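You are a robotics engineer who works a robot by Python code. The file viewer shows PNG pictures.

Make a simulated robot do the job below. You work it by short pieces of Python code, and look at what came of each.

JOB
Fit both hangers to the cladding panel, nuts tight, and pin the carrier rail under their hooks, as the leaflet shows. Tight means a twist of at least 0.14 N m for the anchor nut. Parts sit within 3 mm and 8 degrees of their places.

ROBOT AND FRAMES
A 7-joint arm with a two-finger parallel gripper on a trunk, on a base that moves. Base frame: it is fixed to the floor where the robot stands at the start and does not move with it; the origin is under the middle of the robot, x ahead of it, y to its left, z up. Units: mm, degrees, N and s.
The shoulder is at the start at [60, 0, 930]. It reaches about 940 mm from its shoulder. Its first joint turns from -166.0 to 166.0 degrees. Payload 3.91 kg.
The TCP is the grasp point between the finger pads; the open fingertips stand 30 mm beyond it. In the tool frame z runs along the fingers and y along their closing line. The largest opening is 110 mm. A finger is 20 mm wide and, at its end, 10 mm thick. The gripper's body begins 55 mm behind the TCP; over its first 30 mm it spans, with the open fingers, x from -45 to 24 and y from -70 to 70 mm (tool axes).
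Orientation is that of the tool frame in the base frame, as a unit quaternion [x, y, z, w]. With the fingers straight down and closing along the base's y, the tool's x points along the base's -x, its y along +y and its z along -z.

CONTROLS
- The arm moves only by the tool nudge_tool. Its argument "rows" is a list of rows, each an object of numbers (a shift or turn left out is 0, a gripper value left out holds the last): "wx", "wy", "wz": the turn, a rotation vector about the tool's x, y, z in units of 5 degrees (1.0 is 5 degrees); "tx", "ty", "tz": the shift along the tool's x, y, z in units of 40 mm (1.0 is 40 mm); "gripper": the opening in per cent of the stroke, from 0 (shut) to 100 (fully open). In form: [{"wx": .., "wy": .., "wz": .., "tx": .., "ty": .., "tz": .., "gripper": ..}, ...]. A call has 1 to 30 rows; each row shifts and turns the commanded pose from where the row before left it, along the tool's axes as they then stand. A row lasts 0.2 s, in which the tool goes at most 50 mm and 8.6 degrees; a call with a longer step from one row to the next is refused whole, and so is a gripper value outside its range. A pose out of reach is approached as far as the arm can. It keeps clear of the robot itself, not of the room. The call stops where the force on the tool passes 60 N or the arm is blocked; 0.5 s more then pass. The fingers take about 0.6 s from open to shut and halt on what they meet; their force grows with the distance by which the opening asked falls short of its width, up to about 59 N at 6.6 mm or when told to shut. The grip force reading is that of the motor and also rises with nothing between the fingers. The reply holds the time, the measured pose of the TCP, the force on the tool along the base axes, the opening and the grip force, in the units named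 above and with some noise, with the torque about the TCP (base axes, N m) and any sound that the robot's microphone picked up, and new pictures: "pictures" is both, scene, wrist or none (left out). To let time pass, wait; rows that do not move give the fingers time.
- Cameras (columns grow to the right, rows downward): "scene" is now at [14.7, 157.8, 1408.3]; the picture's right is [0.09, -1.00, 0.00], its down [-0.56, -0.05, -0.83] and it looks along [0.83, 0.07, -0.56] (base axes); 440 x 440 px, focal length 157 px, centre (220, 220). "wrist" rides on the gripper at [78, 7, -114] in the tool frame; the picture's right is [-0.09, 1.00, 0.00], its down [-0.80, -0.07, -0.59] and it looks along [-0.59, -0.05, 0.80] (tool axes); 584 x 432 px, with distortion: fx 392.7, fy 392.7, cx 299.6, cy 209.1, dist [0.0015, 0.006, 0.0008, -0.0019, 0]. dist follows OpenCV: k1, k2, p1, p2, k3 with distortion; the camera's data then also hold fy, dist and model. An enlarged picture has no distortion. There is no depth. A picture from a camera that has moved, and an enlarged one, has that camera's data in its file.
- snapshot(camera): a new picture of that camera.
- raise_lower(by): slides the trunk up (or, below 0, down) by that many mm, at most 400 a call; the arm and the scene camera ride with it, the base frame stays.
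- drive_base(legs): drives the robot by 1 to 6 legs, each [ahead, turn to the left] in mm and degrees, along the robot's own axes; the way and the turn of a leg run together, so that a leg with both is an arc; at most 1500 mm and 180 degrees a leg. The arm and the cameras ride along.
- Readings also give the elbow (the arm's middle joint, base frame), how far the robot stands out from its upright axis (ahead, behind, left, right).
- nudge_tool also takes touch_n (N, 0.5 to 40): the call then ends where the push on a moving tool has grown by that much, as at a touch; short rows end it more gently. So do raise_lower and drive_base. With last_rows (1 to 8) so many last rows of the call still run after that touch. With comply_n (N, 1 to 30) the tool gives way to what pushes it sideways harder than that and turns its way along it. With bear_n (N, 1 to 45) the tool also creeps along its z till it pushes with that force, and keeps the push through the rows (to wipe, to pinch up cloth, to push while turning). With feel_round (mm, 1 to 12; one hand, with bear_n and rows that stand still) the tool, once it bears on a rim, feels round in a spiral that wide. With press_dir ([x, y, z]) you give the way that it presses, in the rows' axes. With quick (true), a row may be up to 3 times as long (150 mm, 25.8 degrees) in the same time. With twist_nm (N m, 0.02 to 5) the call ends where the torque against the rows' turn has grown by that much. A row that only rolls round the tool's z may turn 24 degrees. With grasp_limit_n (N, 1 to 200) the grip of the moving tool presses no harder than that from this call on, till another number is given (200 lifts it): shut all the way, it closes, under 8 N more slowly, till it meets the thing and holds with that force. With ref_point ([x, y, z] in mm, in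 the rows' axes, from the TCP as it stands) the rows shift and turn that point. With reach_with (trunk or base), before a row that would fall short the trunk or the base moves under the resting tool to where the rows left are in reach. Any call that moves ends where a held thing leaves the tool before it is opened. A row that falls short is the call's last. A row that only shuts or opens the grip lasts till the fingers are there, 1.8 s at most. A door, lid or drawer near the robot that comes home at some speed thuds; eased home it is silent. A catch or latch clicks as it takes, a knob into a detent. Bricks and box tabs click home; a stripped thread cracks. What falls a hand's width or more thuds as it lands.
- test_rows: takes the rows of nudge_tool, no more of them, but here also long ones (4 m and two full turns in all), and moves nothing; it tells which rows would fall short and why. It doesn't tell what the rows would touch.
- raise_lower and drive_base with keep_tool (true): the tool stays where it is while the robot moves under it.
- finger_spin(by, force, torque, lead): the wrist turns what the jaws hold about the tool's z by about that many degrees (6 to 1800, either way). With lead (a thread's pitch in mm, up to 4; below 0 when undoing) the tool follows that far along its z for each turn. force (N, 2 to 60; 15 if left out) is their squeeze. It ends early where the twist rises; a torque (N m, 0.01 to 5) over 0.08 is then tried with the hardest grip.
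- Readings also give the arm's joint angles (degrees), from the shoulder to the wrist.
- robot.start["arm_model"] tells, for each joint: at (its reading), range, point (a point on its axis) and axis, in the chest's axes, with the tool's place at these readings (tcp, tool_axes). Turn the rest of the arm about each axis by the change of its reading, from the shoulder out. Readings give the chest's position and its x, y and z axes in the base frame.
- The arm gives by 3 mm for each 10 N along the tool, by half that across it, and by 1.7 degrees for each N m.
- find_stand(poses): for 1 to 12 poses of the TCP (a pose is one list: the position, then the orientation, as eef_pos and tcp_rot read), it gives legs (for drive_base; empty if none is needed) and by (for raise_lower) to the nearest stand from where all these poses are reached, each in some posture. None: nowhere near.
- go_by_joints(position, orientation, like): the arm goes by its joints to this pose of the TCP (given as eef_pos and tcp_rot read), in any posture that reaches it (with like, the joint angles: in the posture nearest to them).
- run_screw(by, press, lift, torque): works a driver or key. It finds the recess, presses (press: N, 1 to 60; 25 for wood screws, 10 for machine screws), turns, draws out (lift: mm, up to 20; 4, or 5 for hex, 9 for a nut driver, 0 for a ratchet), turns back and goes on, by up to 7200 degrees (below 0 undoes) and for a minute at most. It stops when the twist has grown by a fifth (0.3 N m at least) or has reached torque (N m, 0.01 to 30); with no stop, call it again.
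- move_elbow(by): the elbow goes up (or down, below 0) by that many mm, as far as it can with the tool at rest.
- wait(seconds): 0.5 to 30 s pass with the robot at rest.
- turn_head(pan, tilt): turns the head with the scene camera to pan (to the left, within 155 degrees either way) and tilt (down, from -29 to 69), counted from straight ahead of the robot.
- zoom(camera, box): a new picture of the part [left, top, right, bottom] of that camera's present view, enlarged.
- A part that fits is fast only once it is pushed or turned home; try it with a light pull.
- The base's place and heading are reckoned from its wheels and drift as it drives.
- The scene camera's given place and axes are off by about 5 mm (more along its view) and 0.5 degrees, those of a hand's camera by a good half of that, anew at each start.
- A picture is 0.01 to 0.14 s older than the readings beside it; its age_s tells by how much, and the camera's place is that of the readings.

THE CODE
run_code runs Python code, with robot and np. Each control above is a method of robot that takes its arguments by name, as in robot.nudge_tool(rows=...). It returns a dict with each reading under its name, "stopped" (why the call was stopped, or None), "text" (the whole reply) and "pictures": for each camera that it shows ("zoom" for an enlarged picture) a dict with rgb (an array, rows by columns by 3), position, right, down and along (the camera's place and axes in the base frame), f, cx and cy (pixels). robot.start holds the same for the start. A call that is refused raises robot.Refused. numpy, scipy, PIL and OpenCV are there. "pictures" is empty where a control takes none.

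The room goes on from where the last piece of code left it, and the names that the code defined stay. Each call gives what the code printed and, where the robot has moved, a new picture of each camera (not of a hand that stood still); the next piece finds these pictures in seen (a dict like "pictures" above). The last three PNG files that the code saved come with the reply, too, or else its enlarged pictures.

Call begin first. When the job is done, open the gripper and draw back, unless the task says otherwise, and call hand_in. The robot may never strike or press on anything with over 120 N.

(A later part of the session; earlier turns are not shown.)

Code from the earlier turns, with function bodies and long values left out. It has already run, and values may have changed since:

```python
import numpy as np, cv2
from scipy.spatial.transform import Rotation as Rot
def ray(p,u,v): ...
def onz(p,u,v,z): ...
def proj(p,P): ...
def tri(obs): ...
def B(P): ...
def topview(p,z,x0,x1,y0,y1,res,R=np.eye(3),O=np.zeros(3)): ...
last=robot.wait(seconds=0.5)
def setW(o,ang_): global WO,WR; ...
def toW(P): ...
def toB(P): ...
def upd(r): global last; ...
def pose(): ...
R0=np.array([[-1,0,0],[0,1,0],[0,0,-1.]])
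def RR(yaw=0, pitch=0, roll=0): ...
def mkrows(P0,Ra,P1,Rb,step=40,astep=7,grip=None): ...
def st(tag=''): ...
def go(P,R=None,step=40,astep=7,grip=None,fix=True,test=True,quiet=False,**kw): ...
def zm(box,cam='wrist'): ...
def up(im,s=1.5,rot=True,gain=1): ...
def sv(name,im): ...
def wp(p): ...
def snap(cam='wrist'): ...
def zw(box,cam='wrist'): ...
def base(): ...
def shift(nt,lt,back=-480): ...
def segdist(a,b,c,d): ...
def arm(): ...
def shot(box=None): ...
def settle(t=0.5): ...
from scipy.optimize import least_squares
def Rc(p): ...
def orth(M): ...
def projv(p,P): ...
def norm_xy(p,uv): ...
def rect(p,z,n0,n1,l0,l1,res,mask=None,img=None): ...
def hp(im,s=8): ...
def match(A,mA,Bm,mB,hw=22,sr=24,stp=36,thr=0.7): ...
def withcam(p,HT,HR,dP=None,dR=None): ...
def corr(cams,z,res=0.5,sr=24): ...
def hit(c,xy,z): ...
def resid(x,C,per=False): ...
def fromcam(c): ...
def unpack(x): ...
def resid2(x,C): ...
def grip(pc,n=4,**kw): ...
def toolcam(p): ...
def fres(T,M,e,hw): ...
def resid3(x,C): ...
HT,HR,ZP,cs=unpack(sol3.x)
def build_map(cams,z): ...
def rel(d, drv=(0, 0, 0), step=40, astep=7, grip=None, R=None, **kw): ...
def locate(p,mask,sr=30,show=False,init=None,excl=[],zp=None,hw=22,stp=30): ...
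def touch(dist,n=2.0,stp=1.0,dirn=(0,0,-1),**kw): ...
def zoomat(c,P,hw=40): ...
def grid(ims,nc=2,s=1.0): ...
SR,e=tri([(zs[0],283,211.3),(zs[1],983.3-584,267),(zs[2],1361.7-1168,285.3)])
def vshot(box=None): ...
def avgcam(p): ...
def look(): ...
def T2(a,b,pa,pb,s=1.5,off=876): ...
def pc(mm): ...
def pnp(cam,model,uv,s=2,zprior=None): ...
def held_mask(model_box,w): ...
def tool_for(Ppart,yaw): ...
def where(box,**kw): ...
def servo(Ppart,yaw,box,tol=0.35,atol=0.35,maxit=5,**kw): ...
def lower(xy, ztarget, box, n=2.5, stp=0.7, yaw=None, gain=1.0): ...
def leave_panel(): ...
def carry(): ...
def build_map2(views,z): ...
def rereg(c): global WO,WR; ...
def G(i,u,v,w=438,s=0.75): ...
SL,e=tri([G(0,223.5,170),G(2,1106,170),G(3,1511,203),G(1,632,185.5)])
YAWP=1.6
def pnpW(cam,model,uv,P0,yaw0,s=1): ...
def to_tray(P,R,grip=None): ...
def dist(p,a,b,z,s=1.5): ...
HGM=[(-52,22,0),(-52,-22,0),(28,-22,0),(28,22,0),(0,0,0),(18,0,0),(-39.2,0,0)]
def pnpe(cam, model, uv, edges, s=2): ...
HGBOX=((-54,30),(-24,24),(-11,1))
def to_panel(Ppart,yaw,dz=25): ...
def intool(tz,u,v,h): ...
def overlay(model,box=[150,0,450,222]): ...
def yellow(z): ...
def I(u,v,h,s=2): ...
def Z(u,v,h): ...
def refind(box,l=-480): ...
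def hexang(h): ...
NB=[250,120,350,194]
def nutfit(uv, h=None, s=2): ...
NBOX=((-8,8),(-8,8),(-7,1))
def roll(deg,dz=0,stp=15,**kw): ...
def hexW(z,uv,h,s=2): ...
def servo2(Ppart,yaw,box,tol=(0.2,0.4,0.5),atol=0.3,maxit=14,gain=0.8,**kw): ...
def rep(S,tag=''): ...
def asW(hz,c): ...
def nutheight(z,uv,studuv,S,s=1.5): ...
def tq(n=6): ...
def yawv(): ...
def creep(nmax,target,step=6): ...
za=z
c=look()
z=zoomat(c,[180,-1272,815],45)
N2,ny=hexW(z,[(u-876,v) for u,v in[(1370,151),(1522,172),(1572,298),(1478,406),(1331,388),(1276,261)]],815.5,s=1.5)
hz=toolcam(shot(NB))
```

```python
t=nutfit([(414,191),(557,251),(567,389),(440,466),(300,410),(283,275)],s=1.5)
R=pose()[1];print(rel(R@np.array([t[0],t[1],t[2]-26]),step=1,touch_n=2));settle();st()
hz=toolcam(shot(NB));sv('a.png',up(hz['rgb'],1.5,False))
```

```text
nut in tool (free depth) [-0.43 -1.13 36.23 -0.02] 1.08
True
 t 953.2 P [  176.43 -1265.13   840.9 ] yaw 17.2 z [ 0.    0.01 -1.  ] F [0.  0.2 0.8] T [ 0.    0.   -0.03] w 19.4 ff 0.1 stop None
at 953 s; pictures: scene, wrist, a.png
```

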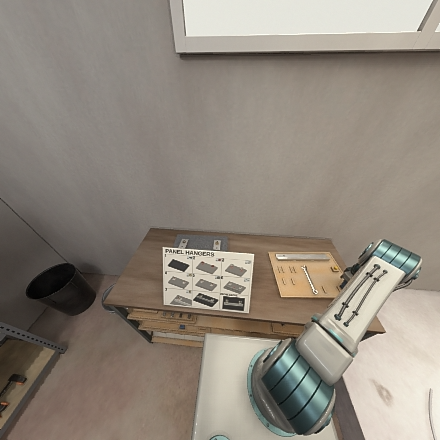

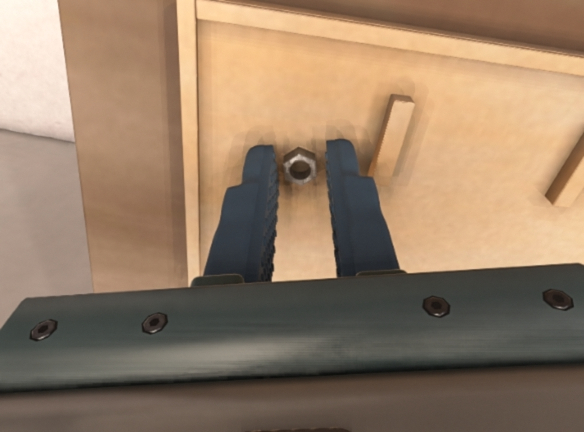

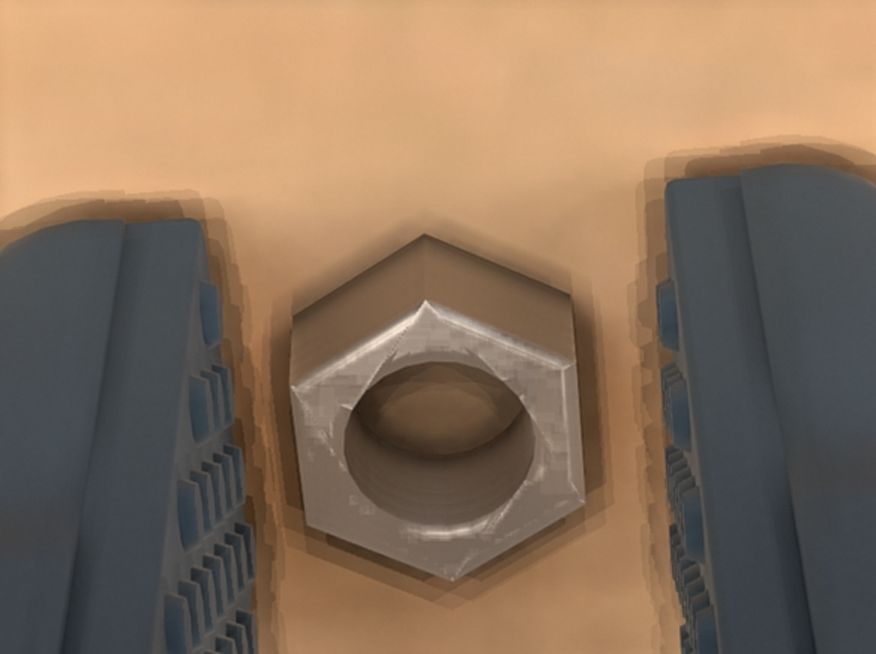

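```python
t=nutfit([(425,300),(575,364),(585,503),(453,581),(307,524),(290,386)],s=1.5)
grip(0,6,grasp_limit_n=20);st()
rel((0,0,14),step=3);settle();st()
hz=toolcam(shot(NB));sv('a.png',up(hz['rgb'],1.5,False))
```

```text
nut in tool (free depth) [-1.45 -0.66 27.38  0.04] 0.71
 t 955.1 P [  176.59 -1265.25   840.7 ] yaw 17.2 z [ 0.    0.01 -1.  ] F [-0.1  0.   0.3] T [-0.02 -0.04  0.  ] w 12.4 ff 18.7 stop None
 t 956.9 P [  177.13 -1266.33   855.6 ] yaw 17.2 z [ 0.    0.01 -1.  ] F [-0.2  0.2 -0.4] T [0.01 0.02 0.02] w 12.4 ff 19.3 stop None
at 957 s; pictures: scene, wrist, a.png
```

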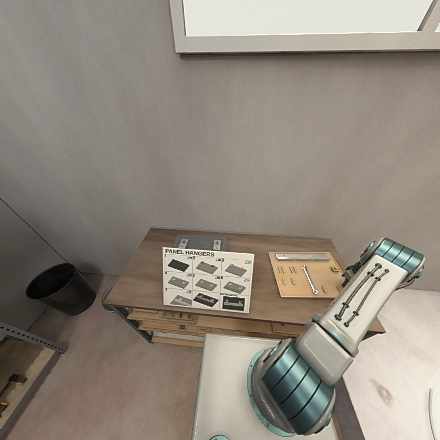

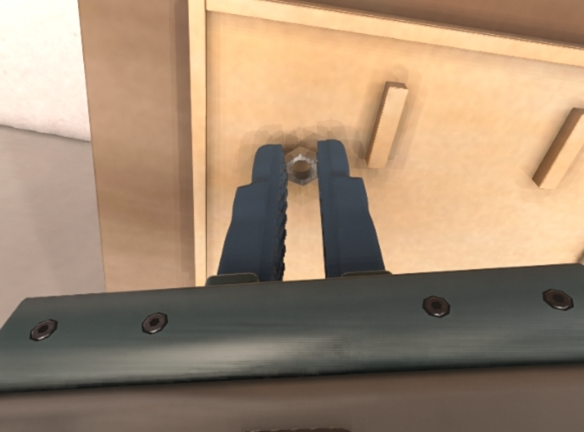

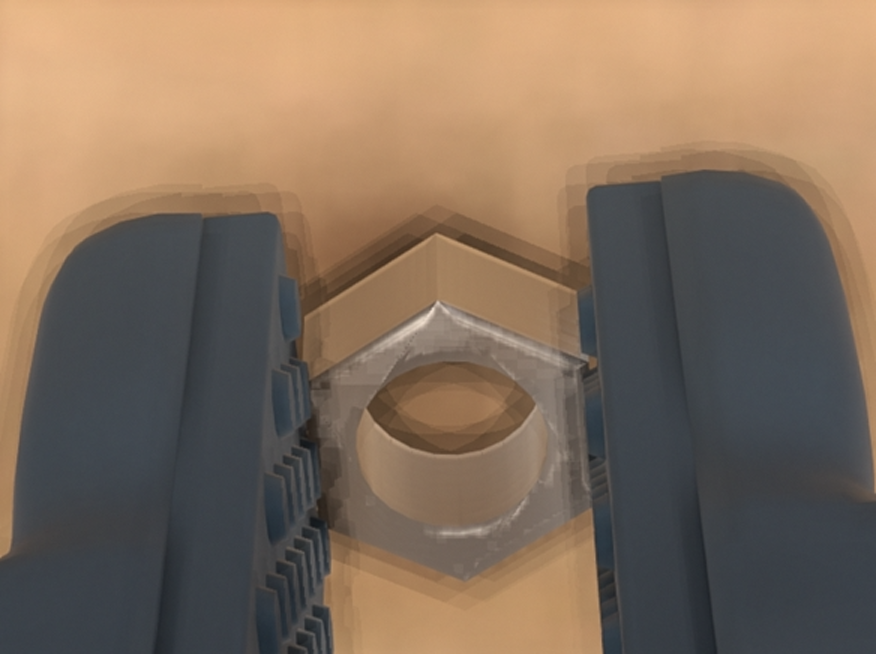

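```python
HR_=R0.copy();Ht_=np.array([-0.4,0,26.2])
rel((0,0,50),step=15);carry();shift(-300,-600)
refind(NBOX,-520)
go([SR[0],SR[1],915],RR(55,0),fix=False,quiet=True);go([SR[0],SR[1],900],RR(110,0),fix=False);arm()
c=servo2([SR[0],SR[1],SR[2]+6.5+1.5],110,NBOX,tol=(0.3,0.3,0.7))
print(touch(8,2,0.3));c=rep(SR)
hz=toolcam(shot(NB));sv('a.png',up(hz['rgb'],1.5,False))
```

```text
base [-293.1 -604.1   -0.6] None [447.0, 258.0, 258.0, 258.0]
140 0.022537705944671416
rereg shift [0.74 2.82 0.14] yaw 0.39 base [-291.7 -605.6   -0.2]
 t 984.1 P [ 402.22 -557.21  899.7 ] yaw 110.2 z [-0. -0. -1.] F [-0.1 -0.6  0.7] T [-0.01 -0.01  0.03] w 12.4 ff 18.6 stop None
   elbow [ 121.05 -674.45 1282.7 ] j [14.3, 66.5, 35.1, 70.2, -39.8, 55.3, -83.4] chest z 1157.3 forearm-leaflet 174 hand-leaflet 243
servo it 4 part [ 401.78 -559.58  863.19] err [ 0.19  0.04 -0.01] rot [-0.07 -0.11  0.17] n 59 F [ 0.    0.21 -0.45]
True
 nut-stud [-0.2  -0.25  3.8 ] tilt [-0.05  0.  ] yaw 109.8 F [ 0.2 -1.8 -0.6] T [-0.03, -0.07, -0.02] w 12.4 j7 -83.2
at 993 s; pictures: scene, wrist, a.png
```

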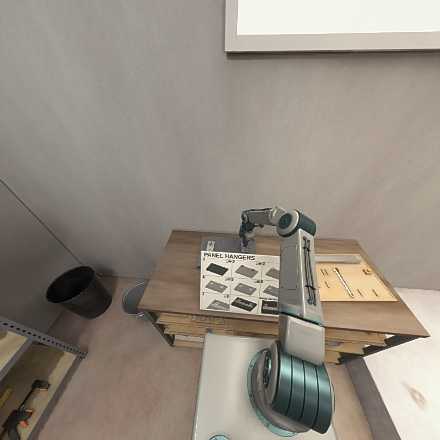

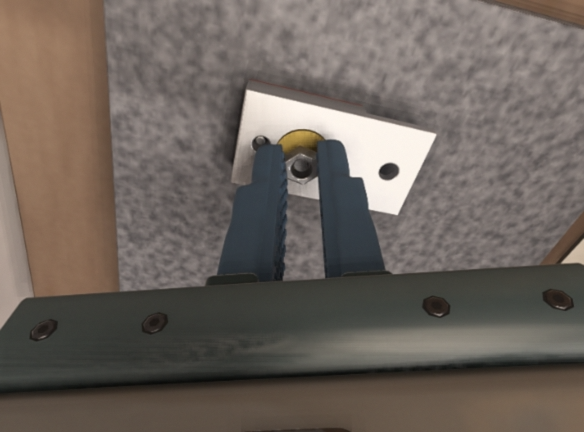

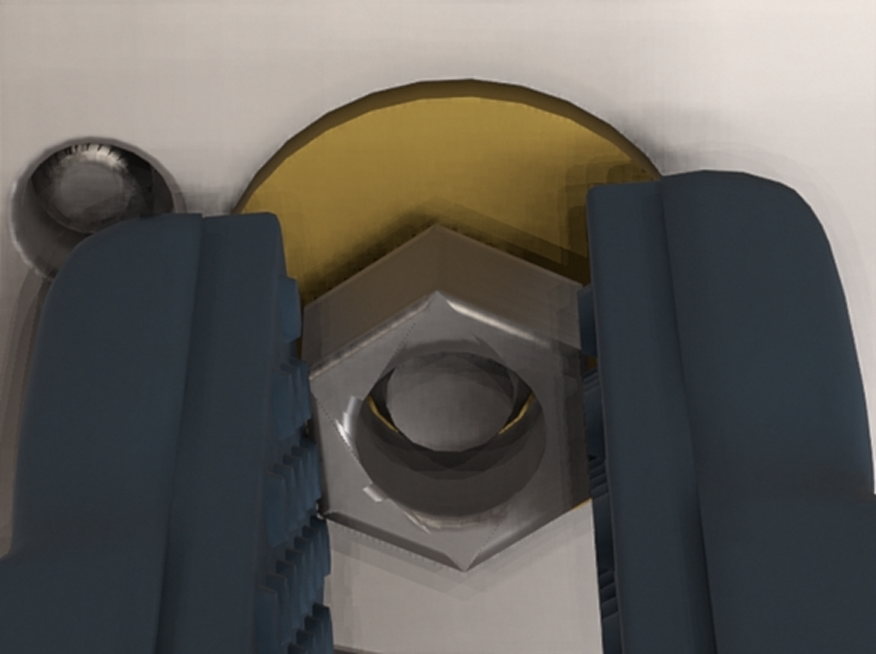

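```python
rel((0,-0.25,-1.8),step=0.4);rep(SR)
for k in range(2):
    roll(110,dz=110/360*1.25,stp=10,twist_nm=0.2);print(last['stopped']);c=rep(SR)
    if last['stopped']: break
rel((0,0,2.5),step=0.4,touch_n=6);print(last['stopped']);c=rep(SR,'pull');arm()
```

```text
nut-stud [-0.18 -0.23  3.78] tilt [-0.06 -0.08] yaw 109.8 F [-0.6 -3.4  4. ] T [-0.09, -0.01, 0.01] w 12.4 j7 -83.2
None
 nut-stud [0.03 0.1  3.2 ] tilt [-0.04  0.1 ] yaw -0.4 F [-0.2 -0.7  2.8] T [-0.01, 0.03, 0.0] w 12.4 j7 11.9
None
 nut-stud [ 0.13 -0.15  2.66] tilt [0.2  0.19] yaw -110.3 F [ 2.6 -0.4  2.4] T [0.04, -0.06, -0.02] w 12.4 j7 105.1
None
pull nut-stud [ 0.14 -0.14  2.69] tilt [0.11 0.16] yaw -110.2 F [ 3.3 -0.7 -3.7] T [0.1, -0.11, 0.02] w 12.4 j7 105.0
   elbow [ 115.39 -544.14 1297.8 ] j [-11.1, 63.3, -12.5, 70.1, 15.3, 48.0, 105.0] chest z 1157.9 forearm-leaflet 172 hand-leaflet 241
at 1003 s; pictures: scene, wrist
```

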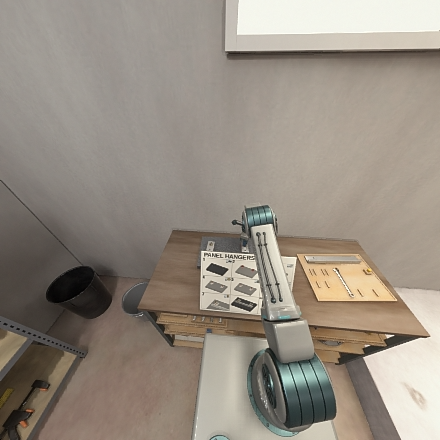

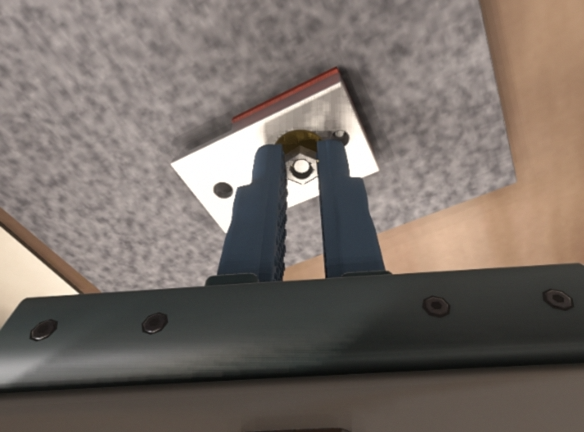

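```python
rel((0.4,-0.1,-1.4),step=0.5)
r=upd(robot.finger_spin(by=1080,force=20,torque=0.07,lead=1.25));print(r['text'][r['text'].find('head pan'):])
c=rep(SR);arm()
hz=toolcam(shot(NB));sv('a.png',up(hz['rgb'],1.5,False))
```

```text
head pan, tilt: [5.0, 40.0]
fingers rolled: 1080.0
strokes: 7
 nut-stud [ 0.08 -0.26 -1.74] tilt [0.25 0.52] yaw -110.9 F [-0.4 -0.1  0.1] T [-0.01, 0.01, -0.01] w 21.2 j7 99.7
   elbow [ 114.53 -522.39 1287.9 ] j [-15.2, 64.9, -20.4, 70.0, 25.5, 49.1, 99.7] chest z 1157.9 forearm-leaflet 166 hand-leaflet 241
at 1066 s; pictures: scene, wrist, a.png
```

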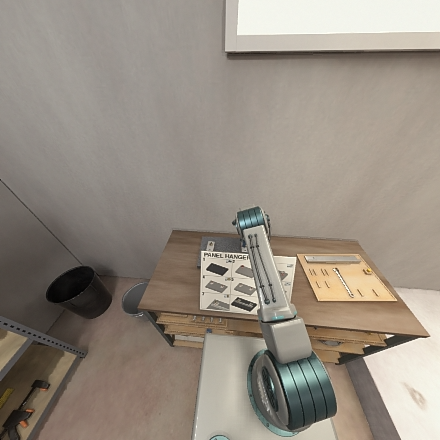

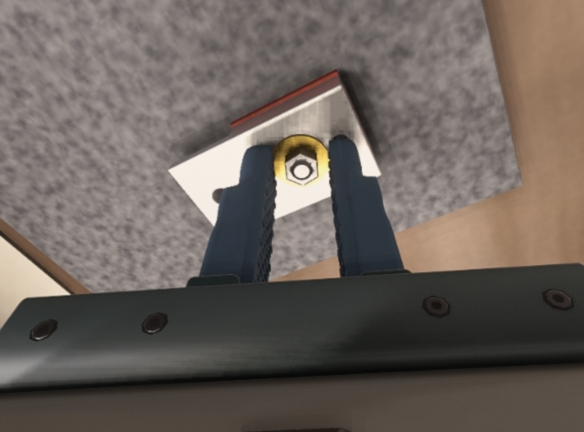

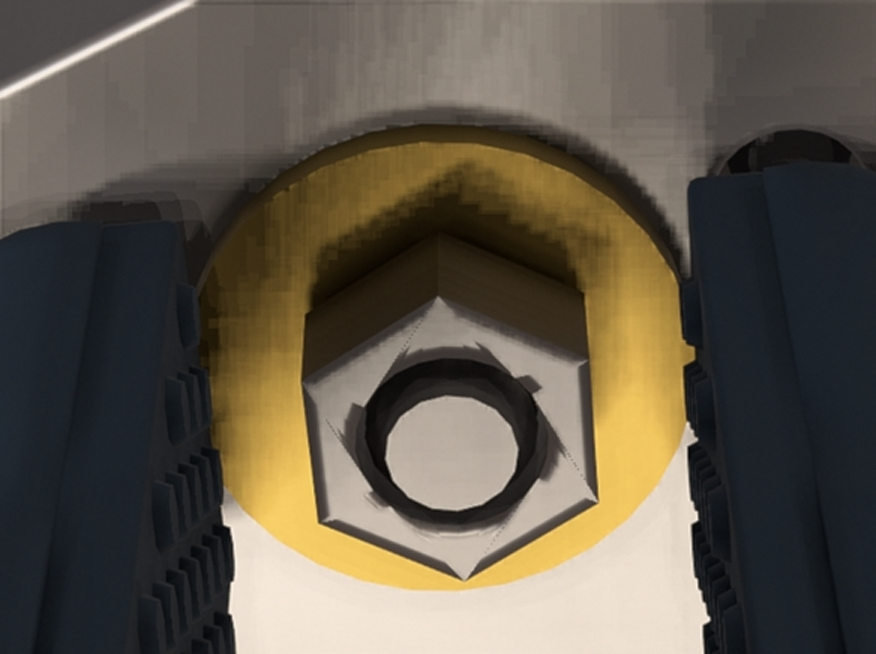

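```python
hN,aN=nutheight(asW(hz,c),[(438,295),(588,360),(599,502),(465,582),(319,522),(302,382)],(451,453),SR)
def regrip(S,hN,yaw):
    global Ht_
    rel((0,0,12),step=6);y0=np.degrees(np.arctan2(-pose()[1][0,1],pose()[1][1,1]));roll(y0-yaw,stp=12)
    Ht_=np.array([0.3,0,25.3])
    servo2([S[0],S[1],hN+6],yaw,NBOX,tol=(0.7,0.7,1),maxit=4)
    servo2([S[0],S[1],hN],yaw,NBOX,tol=(0.5,0.45,0.45),maxit=8,touch_n=4)
    grip(0,8,grasp_limit_n=200);st();rep(S);print('zero',tq())
regrip(SR,hN,aN+120)
creep(8,0.12,step=15)
```

```text
stud seen at [ 0.12 -0.06  0.  ]
nut top 854.2508909785402 rel stud -0.9337836235908981 res [ 0.04 -0.02] angle (np.float64(8.989094138759308), np.float64(7.454759893213553))
servo it 1 part [ 401.18 -559.44  860.42] err [ 0.78 -0.09 -0.17] rot [-0.03 -0.19 -0.07] n 58 F [0.1  0.14 0.02]
servo it 1 part [ 402.18 -559.27  854.38] err [-0.21 -0.27 -0.13] rot [-0.03 -0.18 -0.07] n 56 F [-0.15 -0.19  0.08]
 t 1076.5 P [ 401.72 -559.12  878.9 ] yaw 129.2 z [-0.01 -0.   -1.  ] F [-1.7 -1.2  0.4] T [-0.01 -0.02  0.01] w 11.8 ff 59.3 stop None
 nut-stud [-0.22 -0.1  -0.81] tilt [-0.26 -0.  ] yaw 129.0 F [-2.1 -1.3  0.8] T [0.02, -0.04, 0.04] w 11.8 j7 -105.3
zero (np.float64(-0.01), np.float64(0.036))
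0 0.022 11.8 114.1 [-0.22, -0.07, 0.75] None []
1 -0.01 11.8 99.4 [0.78, -2.31, 0.11] None []
2 0.002 11.8 84.1 [1.92, -2.21, 0.79] None []
3 0.005 11.8 69.1 [-0.03, -0.78, 0.19] None []
4 0.02 11.8 54.1 [-0.09, -0.51, 0.24] None []
5 0.02 11.8 39.4 [0.89, -0.98, 0.61] None []
6 0.028 11.8 24.0 [3.13, 1.51, 0.47] None []
7 0.05 11.8 9.2 [2.87, -2.34, 0.29] None []
at 1115 s; pictures: scene, wrist
```

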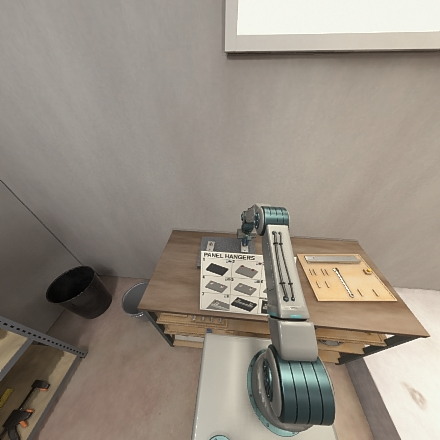

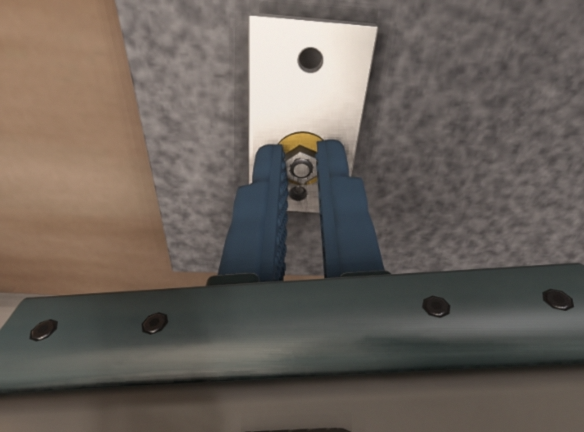

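```python
c=where(NBOX);z=zoomat(c,[375,-560,845],130);sv('a.png',up(z['rgb'],1.5,False))
im=z['rgb']
for S in (SR,):
    Rp=Rot.from_euler('z',YAWP,degrees=True).as_matrix();print(projv(z,np.array([[-52,22,0],[-52,-22,0],[-39.2,0,0],[18,0,0]])@Rp.T+[S[0],S[1],844.9])*1.5)
```

```text
[[666.28  84.98]
 [225.37  64.68]
 [440.07 207.11]
 [417.55 656.86]]
at 1115 s; pictures: scene, wrist, a.png
```

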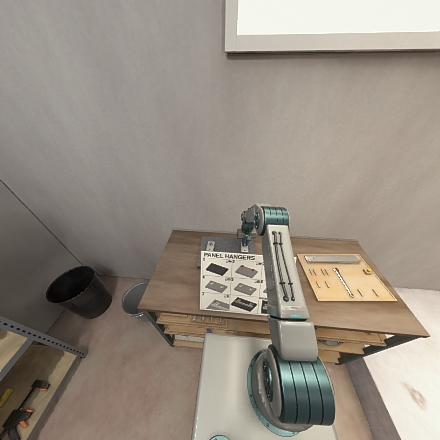

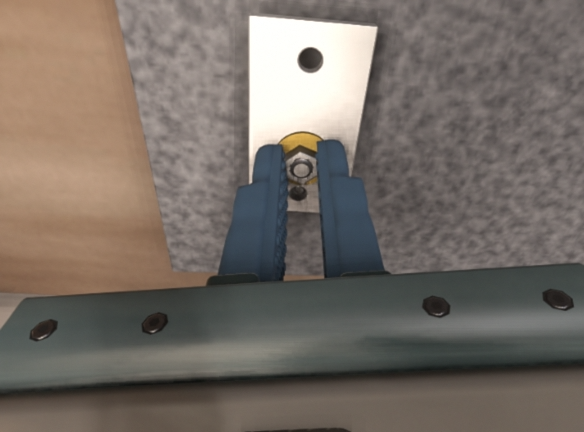

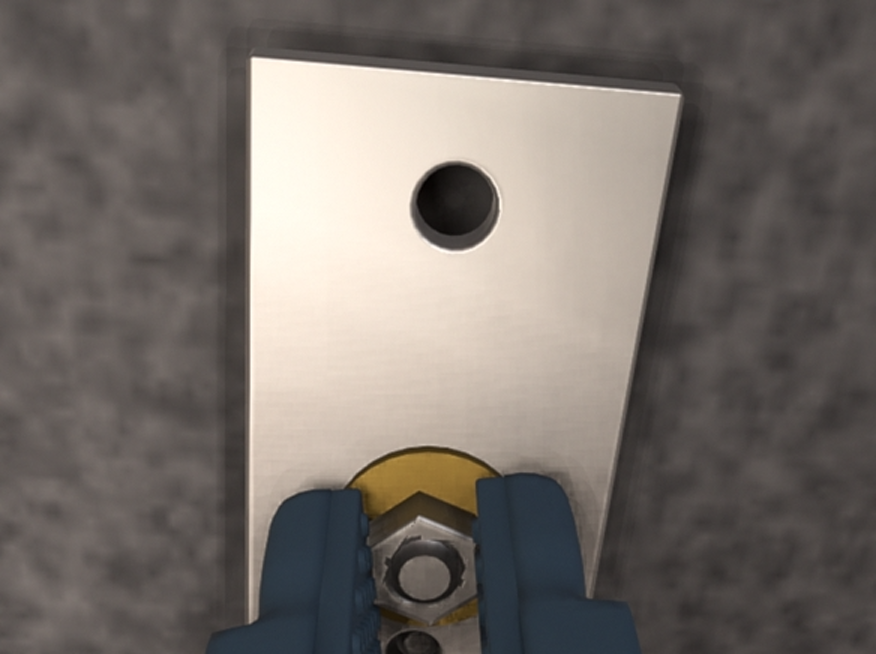

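```python
creep(6,0.17,step=12)
creep(8,0.205,step=6);print(tq(8));c=rep(SR);arm()
hz=toolcam(shot(NB));sv('a.png',up(hz['rgb'],1.5,False))
```

```text
0 0.055 11.8 -2.7 [4.04, -0.95, -0.28] None []
1 0.082 11.8 -14.9 [1.55, -2.18, 0.38] None []
2 0.075 11.8 -26.9 [2.01, -2.37, 0.31] None []
3 0.075 11.8 -38.8 [2.58, -2.69, 0.19] None []
4 0.103 11.8 -50.6 [2.67, 1.08, 0.39] None []
5 0.105 11.8 -62.6 [1.78, -1.81, 0.5] None []
0 0.082 11.8 -68.6 [0.72, -1.18, 0.79] None []
1 0.128 11.8 -74.6 [1.7, -2.42, -0.36] None []
2 0.148 11.9 -80.7 [1.88, -2.85, 0.27] None []
3 0.15 11.9 -86.6 [2.08, -2.45, 0.84] None []
4 0.15 11.9 -92.5 [1.34, -2.66, 0.08] None []
5 0.178 12.1 -98.6 [-0.36, -1.19, -0.1] None []
6 0.182 12.1 -104.8 [-0.51, -0.61, 0.2] None []
7 0.18 12.2 -110.5 [-0.15, -0.74, -0.13] None []
(np.float64(0.201), np.float64(0.021))
 nut-stud [ 0.28  0.24 -1.17] tilt [-0.4  -0.09] yaw -110.5 F [-0.3 -0.5  0.4] T [-0.04, 0.06, 0.23] w 12.1 j7 99.3
   elbow [ 112.52 -519.13 1282.7 ] j [-16.2, 65.7, -22.1, 69.1, 26.4, 50.5, 99.3] chest z 1157.9 forearm-leaflet 164 hand-leaflet 244
at 1175 s; pictures: scene, wrist, a.png
```

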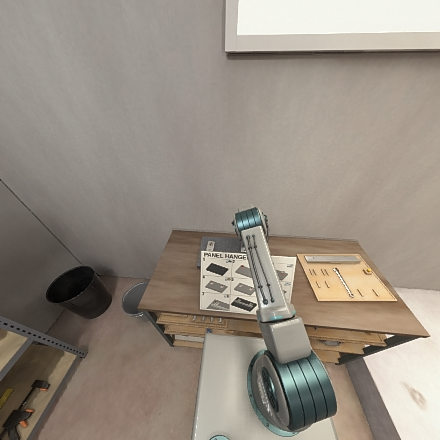

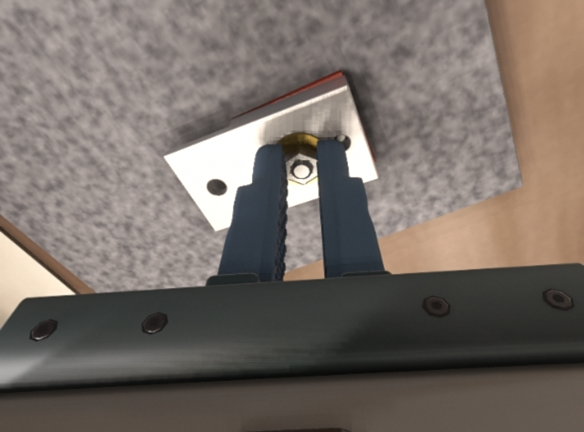

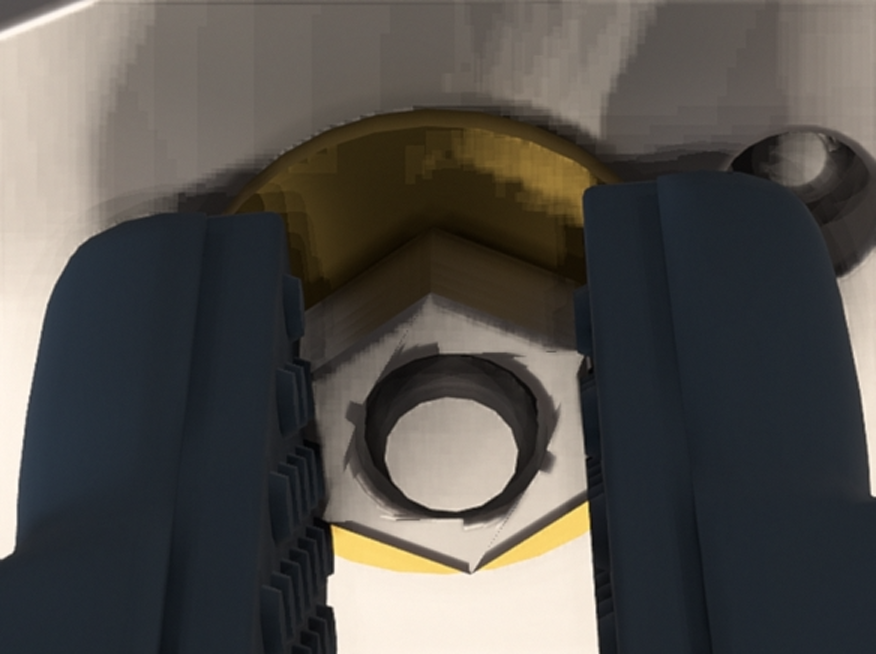

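```python
creep(2,0.26);print(tq(8))
grip(pc(24),5);rel((0,0,35),step=10)
go([SR[0]-10,SR[1],920],RR(-50,0),fix=False,quiet=True,grip=100)
go([365,SR[1],905],RR(1.6,0),fix=False,quiet=True);c=where(None);zR=zoomat(c,[388,SR[1],845],135)
go([360,SL[1],905],RR(1.6,0),fix=False,quiet=True);c=where(None);zL=zoomat(c,[382,SL[1],845],135);arm()
sv('a.png',grid([zR['rgb'],zL['rgb']],2,1.5))
```

```text
0 0.368 12.6 -116.1 [2.84, 1.48, -0.29] None []
(np.float64(0.344), np.float64(0.024))
   elbow [  91.14 -462.3  1298.  ] j [-23.6, 62.9, 1.0, 65.4, -1.3, 51.7, 23.2] chest z 1157.6 forearm-leaflet 163 hand-leaflet 201
at 1193 s; pictures: scene, wrist, a.png
```

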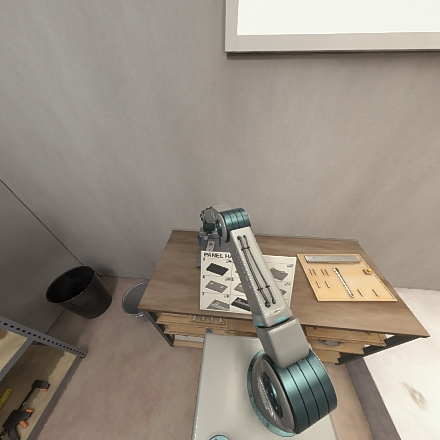

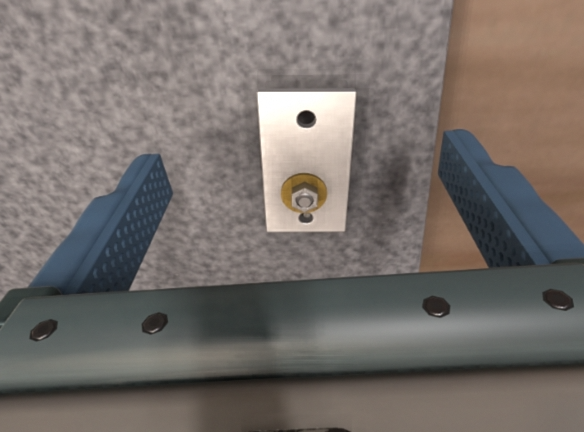

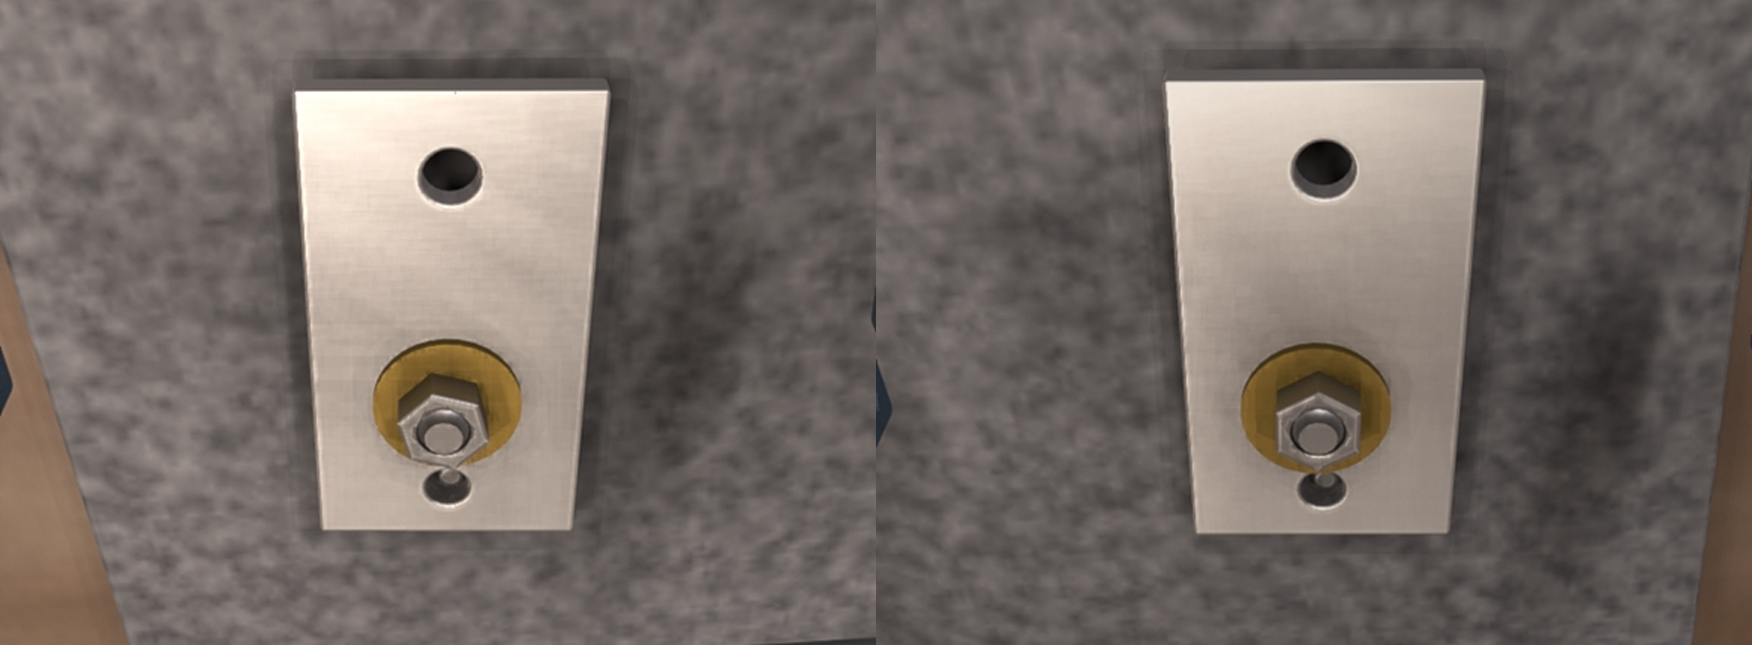

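```python
def pose2d(cam,model,uv,P0,s=1.5):
    model=np.array(model,float);uv=(np.array(uv,float)+0.5)/s-0.5
    f=least_squares(lambda x:(projv(cam,model@Rot.from_euler('z',x[3],degrees=True).as_matrix().T+x[:3])-uv).ravel(),[*P0,0]);print(f.x,np.abs(f.fun).max().round(2));return f.x
M6=[HGM[0],HGM[1],HGM[2],HGM[3],HGM[6],HGM[5]]
hR=pose2d(zR,M6,[(610,91),(294,91),(321,530),(573,530),(450.5,177),(447,487)],[*SR[:2],845])
hL=pose2d(zL,M6,[(u-876,v) for u,v in[(1485,80),(1165,82),(1197,533),(1449,533),(1324,169.5),(1322,489.5)]],[*SL[:2],845])
RP=Rot.from_euler('z',YAWP,degrees=True).as_matrix()
def toP(P): return RP.T@(np.array(P,float)-[SL[0],SL[1],ZP])
def fromP(p): return RP@np.array(p,float)+[SL[0],SL[1],ZP]
for nm,h,z_,uv in (('R',hR,zR,(450.5,177)),('L',hL,zL,(1324-876,169.5))):
    Rh=Rot.from_euler('z',h[3],degrees=True).as_matrix()
    print(nm,'origin',toP(h[:3]),'yaw',h[3]-YAWP,'pin',toP(onz(z_,uv[0]/1.5,uv[1]/1.5,845)),'step',toP(h[:3]+Rh@[-22,22,0]),toP(h[:3]+Rh@[-22,-22,0]),'tip',toP(h[:3]+Rh@[-52,22,0]),toP(h[:3]+Rh@[-52,-22,0]))
```

```text
[ 402.34 -558.61  843.98   -3.27] 0.8
[ 396.08 -338.45  843.73   -3.13] 1.24
R origin [   0.4  -219.31   14.28] yaw -4.874114930881099 pin [ -39.06 -215.99   15.3 ] step [ -19.65 -195.52   14.28] [ -23.39 -239.36   14.28] tip [ -49.55 -192.97   14.28] [ -53.28 -236.81   14.28]
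L origin [ 0.29  0.94 14.03] yaw -4.728915744538007 pin [-39.32   4.19  15.3 ] step [-19.83  24.68  14.03] [-23.45 -19.17  14.03] tip [-49.72  27.16  14.03] [-53.35 -16.69  14.03]
at 1193 s; pictures: none, as the robot has not moved
```

```python
def grab_hanger(h):
    global HR_,Ht_
    HR_=R0.copy();Ht_=np.array([11.4,0,22.5])
    Pt,Rt=tool_for([h[0],h[1],844.5+22],h[3]);go(Pt,Rt,fix=False,grip=pc(54),quiet=True,step=15)
    servo2([h[0],h[1],844.5+12],h[3],HGBOX,tol=(1,0.8,1),maxit=3)
    servo2([h[0],h[1],844.5],h[3],HGBOX,tol=(0.8,0.45,0.7),maxit=6,touch_n=4)
    grip(0,8,grasp_limit_n=50);return hrep()
def hrep():
    T=tq(3);c=where(HGBOX);y=np.degrees(np.arctan2(c['Rpart'][1,0],c['Rpart'][0,0]))-YAWP
    print('hand says: origin',toP(c['Ppart']),'yaw %.2f'%y,'Tz',T[0],'F',(WR.T@np.array(last['mean force'])).round(1),'w',last['grip_width']);return c,T[0],y
grab_hanger(hL)
for k in range(5):
    roll(-0.6,stp=0.3);c,T,y=hrep()
    if abs(T)>0.5: break
z=zoomat(c,[385,SL[1],845],150);sv('a.png',up(z['rgb'],1.5,False))
```

```text
servo it 1 part [ 396.03 -338.55  855.78] err [0.04 0.1  0.72] rot [ 0.12 -0.19  0.23] n 42 F [-0.06 -0.31 -0.22]
servo it 1 part [ 396.29 -338.21  844.87] err [-0.21 -0.24 -0.37] rot [ 0.15 -0.15  0.22] n 34 F [ 0.15  0.16 -0.16]
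hand says: origin [ 0.59  0.93 14.94] yaw -4.91 Tz -0.01 F [-1.  -1.   0.1] w 43.7
hand says: origin [ 0.58  0.9  14.93] yaw -4.41 Tz -0.06 F [-0.2 -0.7  0.7] w 43.7
hand says: origin [ 0.55  0.86 14.91] yaw -3.90 Tz -0.06 F [-0.6 -0.7  0.6] w 43.7
hand says: origin [ 0.57  0.85 14.88] yaw -3.42 Tz -0.077 F [-0.6 -0.3  0.5] w 43.7
hand says: origin [ 0.54  0.85 14.92] yaw -2.92 Tz -0.047 F [-0.3 -0.4  0.1] w 43.7
hand says: origin [ 0.52  0.85 14.93] yaw -2.27 Tz -0.057 F [-0.6 -0.4  0.6] w 43.7
at 1216 s; pictures: scene, wrist, a.png
```

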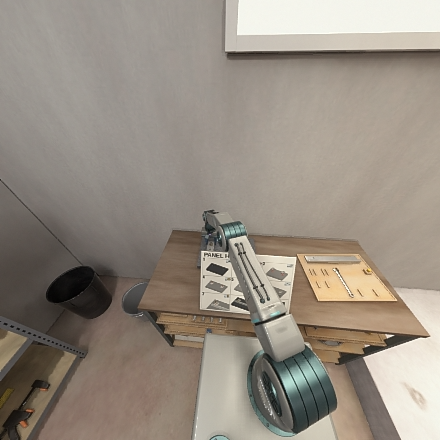

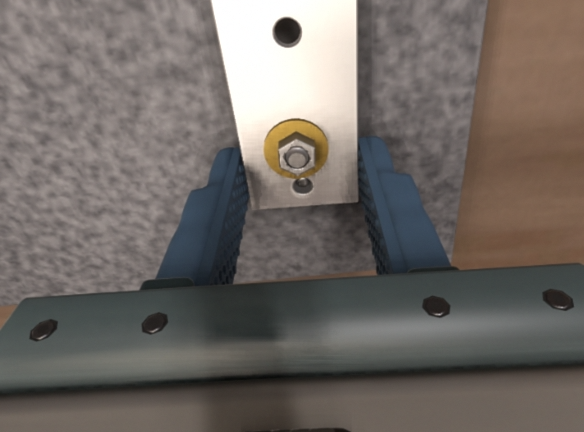

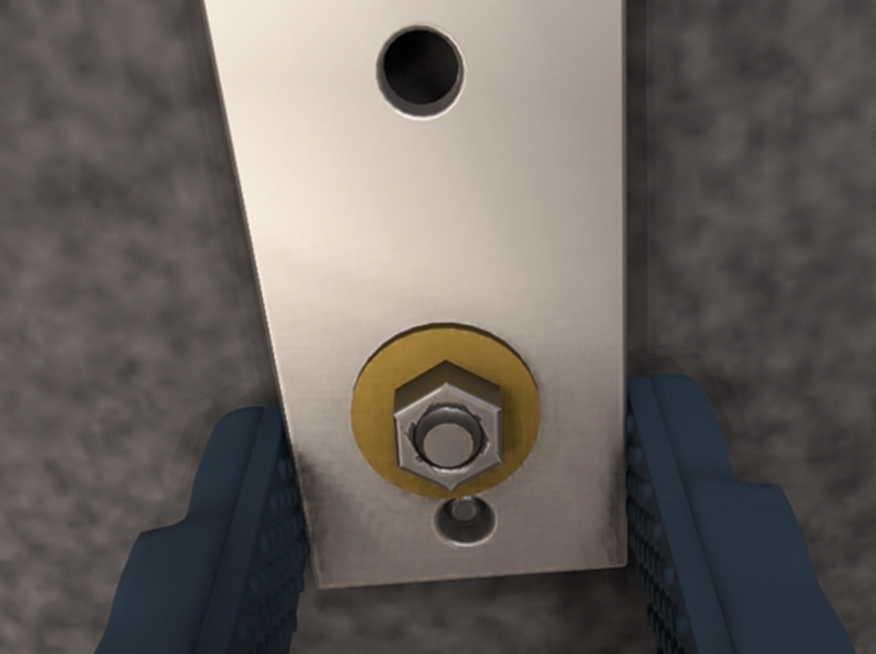

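```python
def square(target=0.4):
    c,T,y=hrep()
    for k in range(10):
        if y>target-0.25 or abs(T)>0.4: break
        d=min(1.2,target-y);roll(-d,stp=0.4);c,T,y=hrep()
    grip(pc(54),5);rel((0,0,35),step=10)
square()
go([385,-450,920],RR(0,0),fix=False,quiet=True)
grab_hanger(hR);square()
go([365,SR[1],905],RR(1.6,0),fix=False,quiet=True,grip=100);c=where(None);zR=zoomat(c,[388,SR[1],845],135)
go([360,SL[1],905],RR(1.6,0),fix=False,quiet=True);c=where(None);zL=zoomat(c,[382,SL[1],845],135);arm()
sv('a.png',grid([zR['rgb'],zL['rgb']],2,1.5))
```

```text
hand says: origin [ 0.52  0.86 14.95] yaw -2.26 Tz 0.0 F [-0.6 -0.4  0.5] w 43.7
hand says: origin [ 0.54  0.79 14.91] yaw -0.96 Tz -0.133 F [-0.2 -0.6  0.4] w 43.7
hand says: origin [ 0.52  0.58 14.91] yaw -0.00 Tz -0.163 F [-0.   2.4  0.6] w 43.7
hand says: origin [ 0.47  0.46 14.96] yaw 0.44 Tz -0.097 F [-0.7  2.4  0.5] w 43.7
servo it 1 part [ 402.41 -559.1   856.74] err [-0.07  0.49 -0.24] rot [-0.03 -0.18  0.14] n 28 F [ 0.07 -0.57 -0.04]
servo it 2 part [ 402.03 -558.8   844.75] err [ 0.31  0.18 -0.25] rot [-0.05 -0.23  0.12] n 25 F [0.1  0.13 0.  ]
hand says: origin [   0.15 -219.3    14.73] yaw -4.95 Tz 0.0 F [-0.6  0.1  0.3] w 43.6
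hand says: origin [   0.16 -219.3    14.71] yaw -4.95 Tz 0.03 F [-0.7  0.1 -0.1] w 43.6
hand says: origin [   0.1  -219.41   14.75] yaw -3.77 Tz -0.153 F [-0.6  1.7  0.5] w 43.6
hand says: origin [   0.09 -219.52   14.75] yaw -2.48 Tz -0.123 F [-0.3  1.   0.3] w 43.6
hand says: origin [   0.05 -219.63   14.76] yaw -1.39 Tz -0.117 F [-1.2  2.5  0.8] w 43.6
hand says: origin [   0.03 -219.84   14.79] yaw -0.10 Tz -0.157 F [-0.5  2.5  0.3] w 43.6
hand says: origin [   0.03 -220.     14.78] yaw 0.41 Tz -0.093 F [-0.9  2.1  0.4] w 43.6
   elbow [  90.03 -460.64 1300.7 ] j [-23.7, 62.6, 0.4, 66.0, -0.5, 51.4, 22.5] chest z 1157.6 forearm-leaflet 164 hand-leaflet 201
at 1263 s; pictures: scene, wrist, a.png
```

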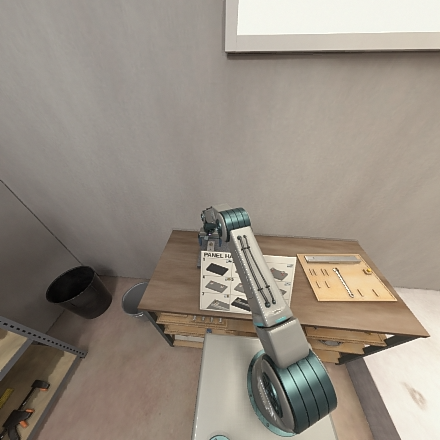

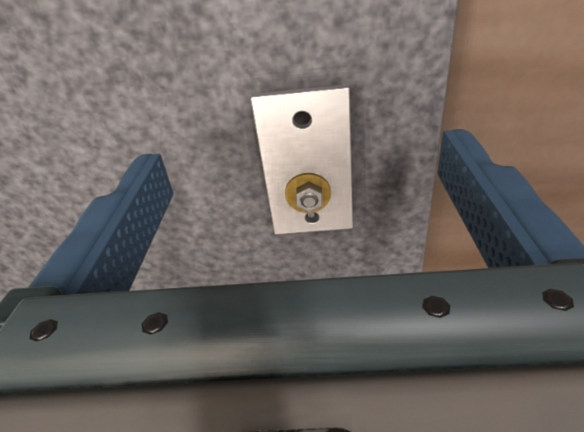

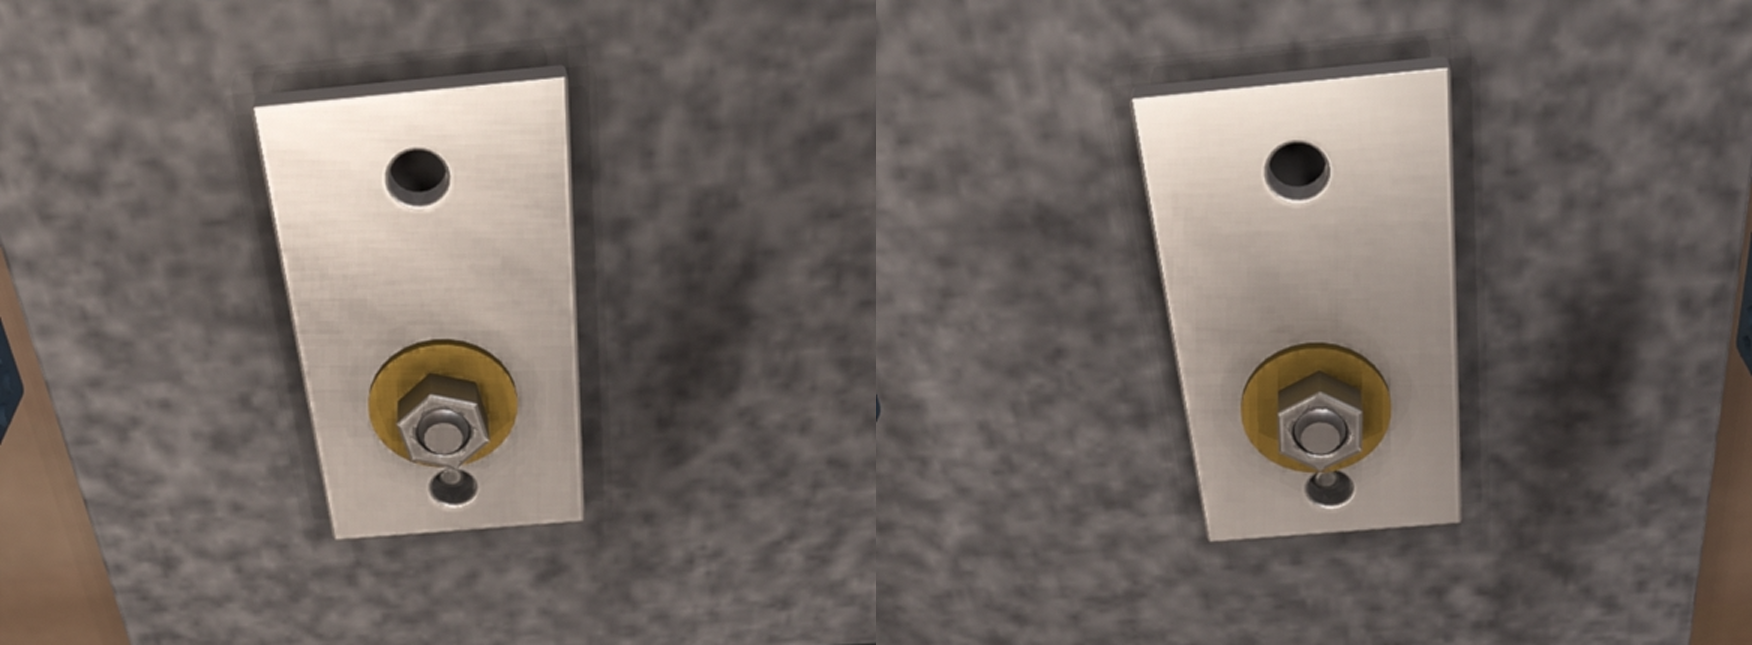

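```python
hR=pose2d(zR,M6,[(567,77),(253,107),(335,539),(584,520),(418,179),(453,488)],[*SR[:2],845])
hL=pose2d(zL,M6,[(u-876,v) for u,v in[(1450,68),(1131,99),(1210,542),(1461,522),(1297.5,171.5),(1329.5,488.5)]],[*SL[:2],845])
for nm,h,z_,uv in (('R',hR,zR,(418,179)),('L',hL,zL,(1297.5-876,171.5))):
    Rh=Rot.from_euler('z',h[3],degrees=True).as_matrix()
    print(nm,'origin',toP(h[:3]),'yaw',h[3]-YAWP,'pin',toP(onz(z_,uv[0]/1.5,uv[1]/1.5,844.7)))
leave_panel();carry();shift(-300,-840)
refind(None,-570)
to_tray([330,-985,915],RR(0,0),grip=100)
c=look();ra=zoomat(c,[345,-975,822],130)
go([345,-1010,915],RR(88,0),fix=False,quiet=True);c=look();rb=zoomat(c,[345,-975,822],130)
sv('a.png',grid([ra['rgb'],rb['rgb']],2,1.5))
```

```text
[ 402.51 -559.38  843.75    2.15] 1.33
[ 395.89 -338.97  844.07    2.17] 0.93
R origin [   0.54 -220.08   14.05] yaw 0.5509942139744859 pin [ -38.89 -220.46   15.  ]
L origin [ 0.08  0.43 14.37] yaw 0.5651990330837857 pin [-39.34   0.03  15.  ]
base [-300.7 -827.1    0.1] None [456.0, 257.0, 258.0, 258.0]
126 0.019586697462898428
rereg shift [-1.82  5.53  0.32] yaw 0.35 base [-300.9 -825.4    0.5]
 t 1292.6 P [ 332.11 -985.97  914.5 ] yaw -0.1 z [-0. -0. -1.] F [-0.3 -0.3  0. ] T [-0.   -0.02  0.  ] w 109.8 ff 0.1 stop None
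   elbow [  81.7 -904.  1350.5] j [14.0, 53.9, -3.5, 83.7, 3.9, 42.6, -18.2] chest z 1159.1 forearm-leaflet 257 hand-leaflet 280
at 1297 s; pictures: scene, wrist, a.png
```

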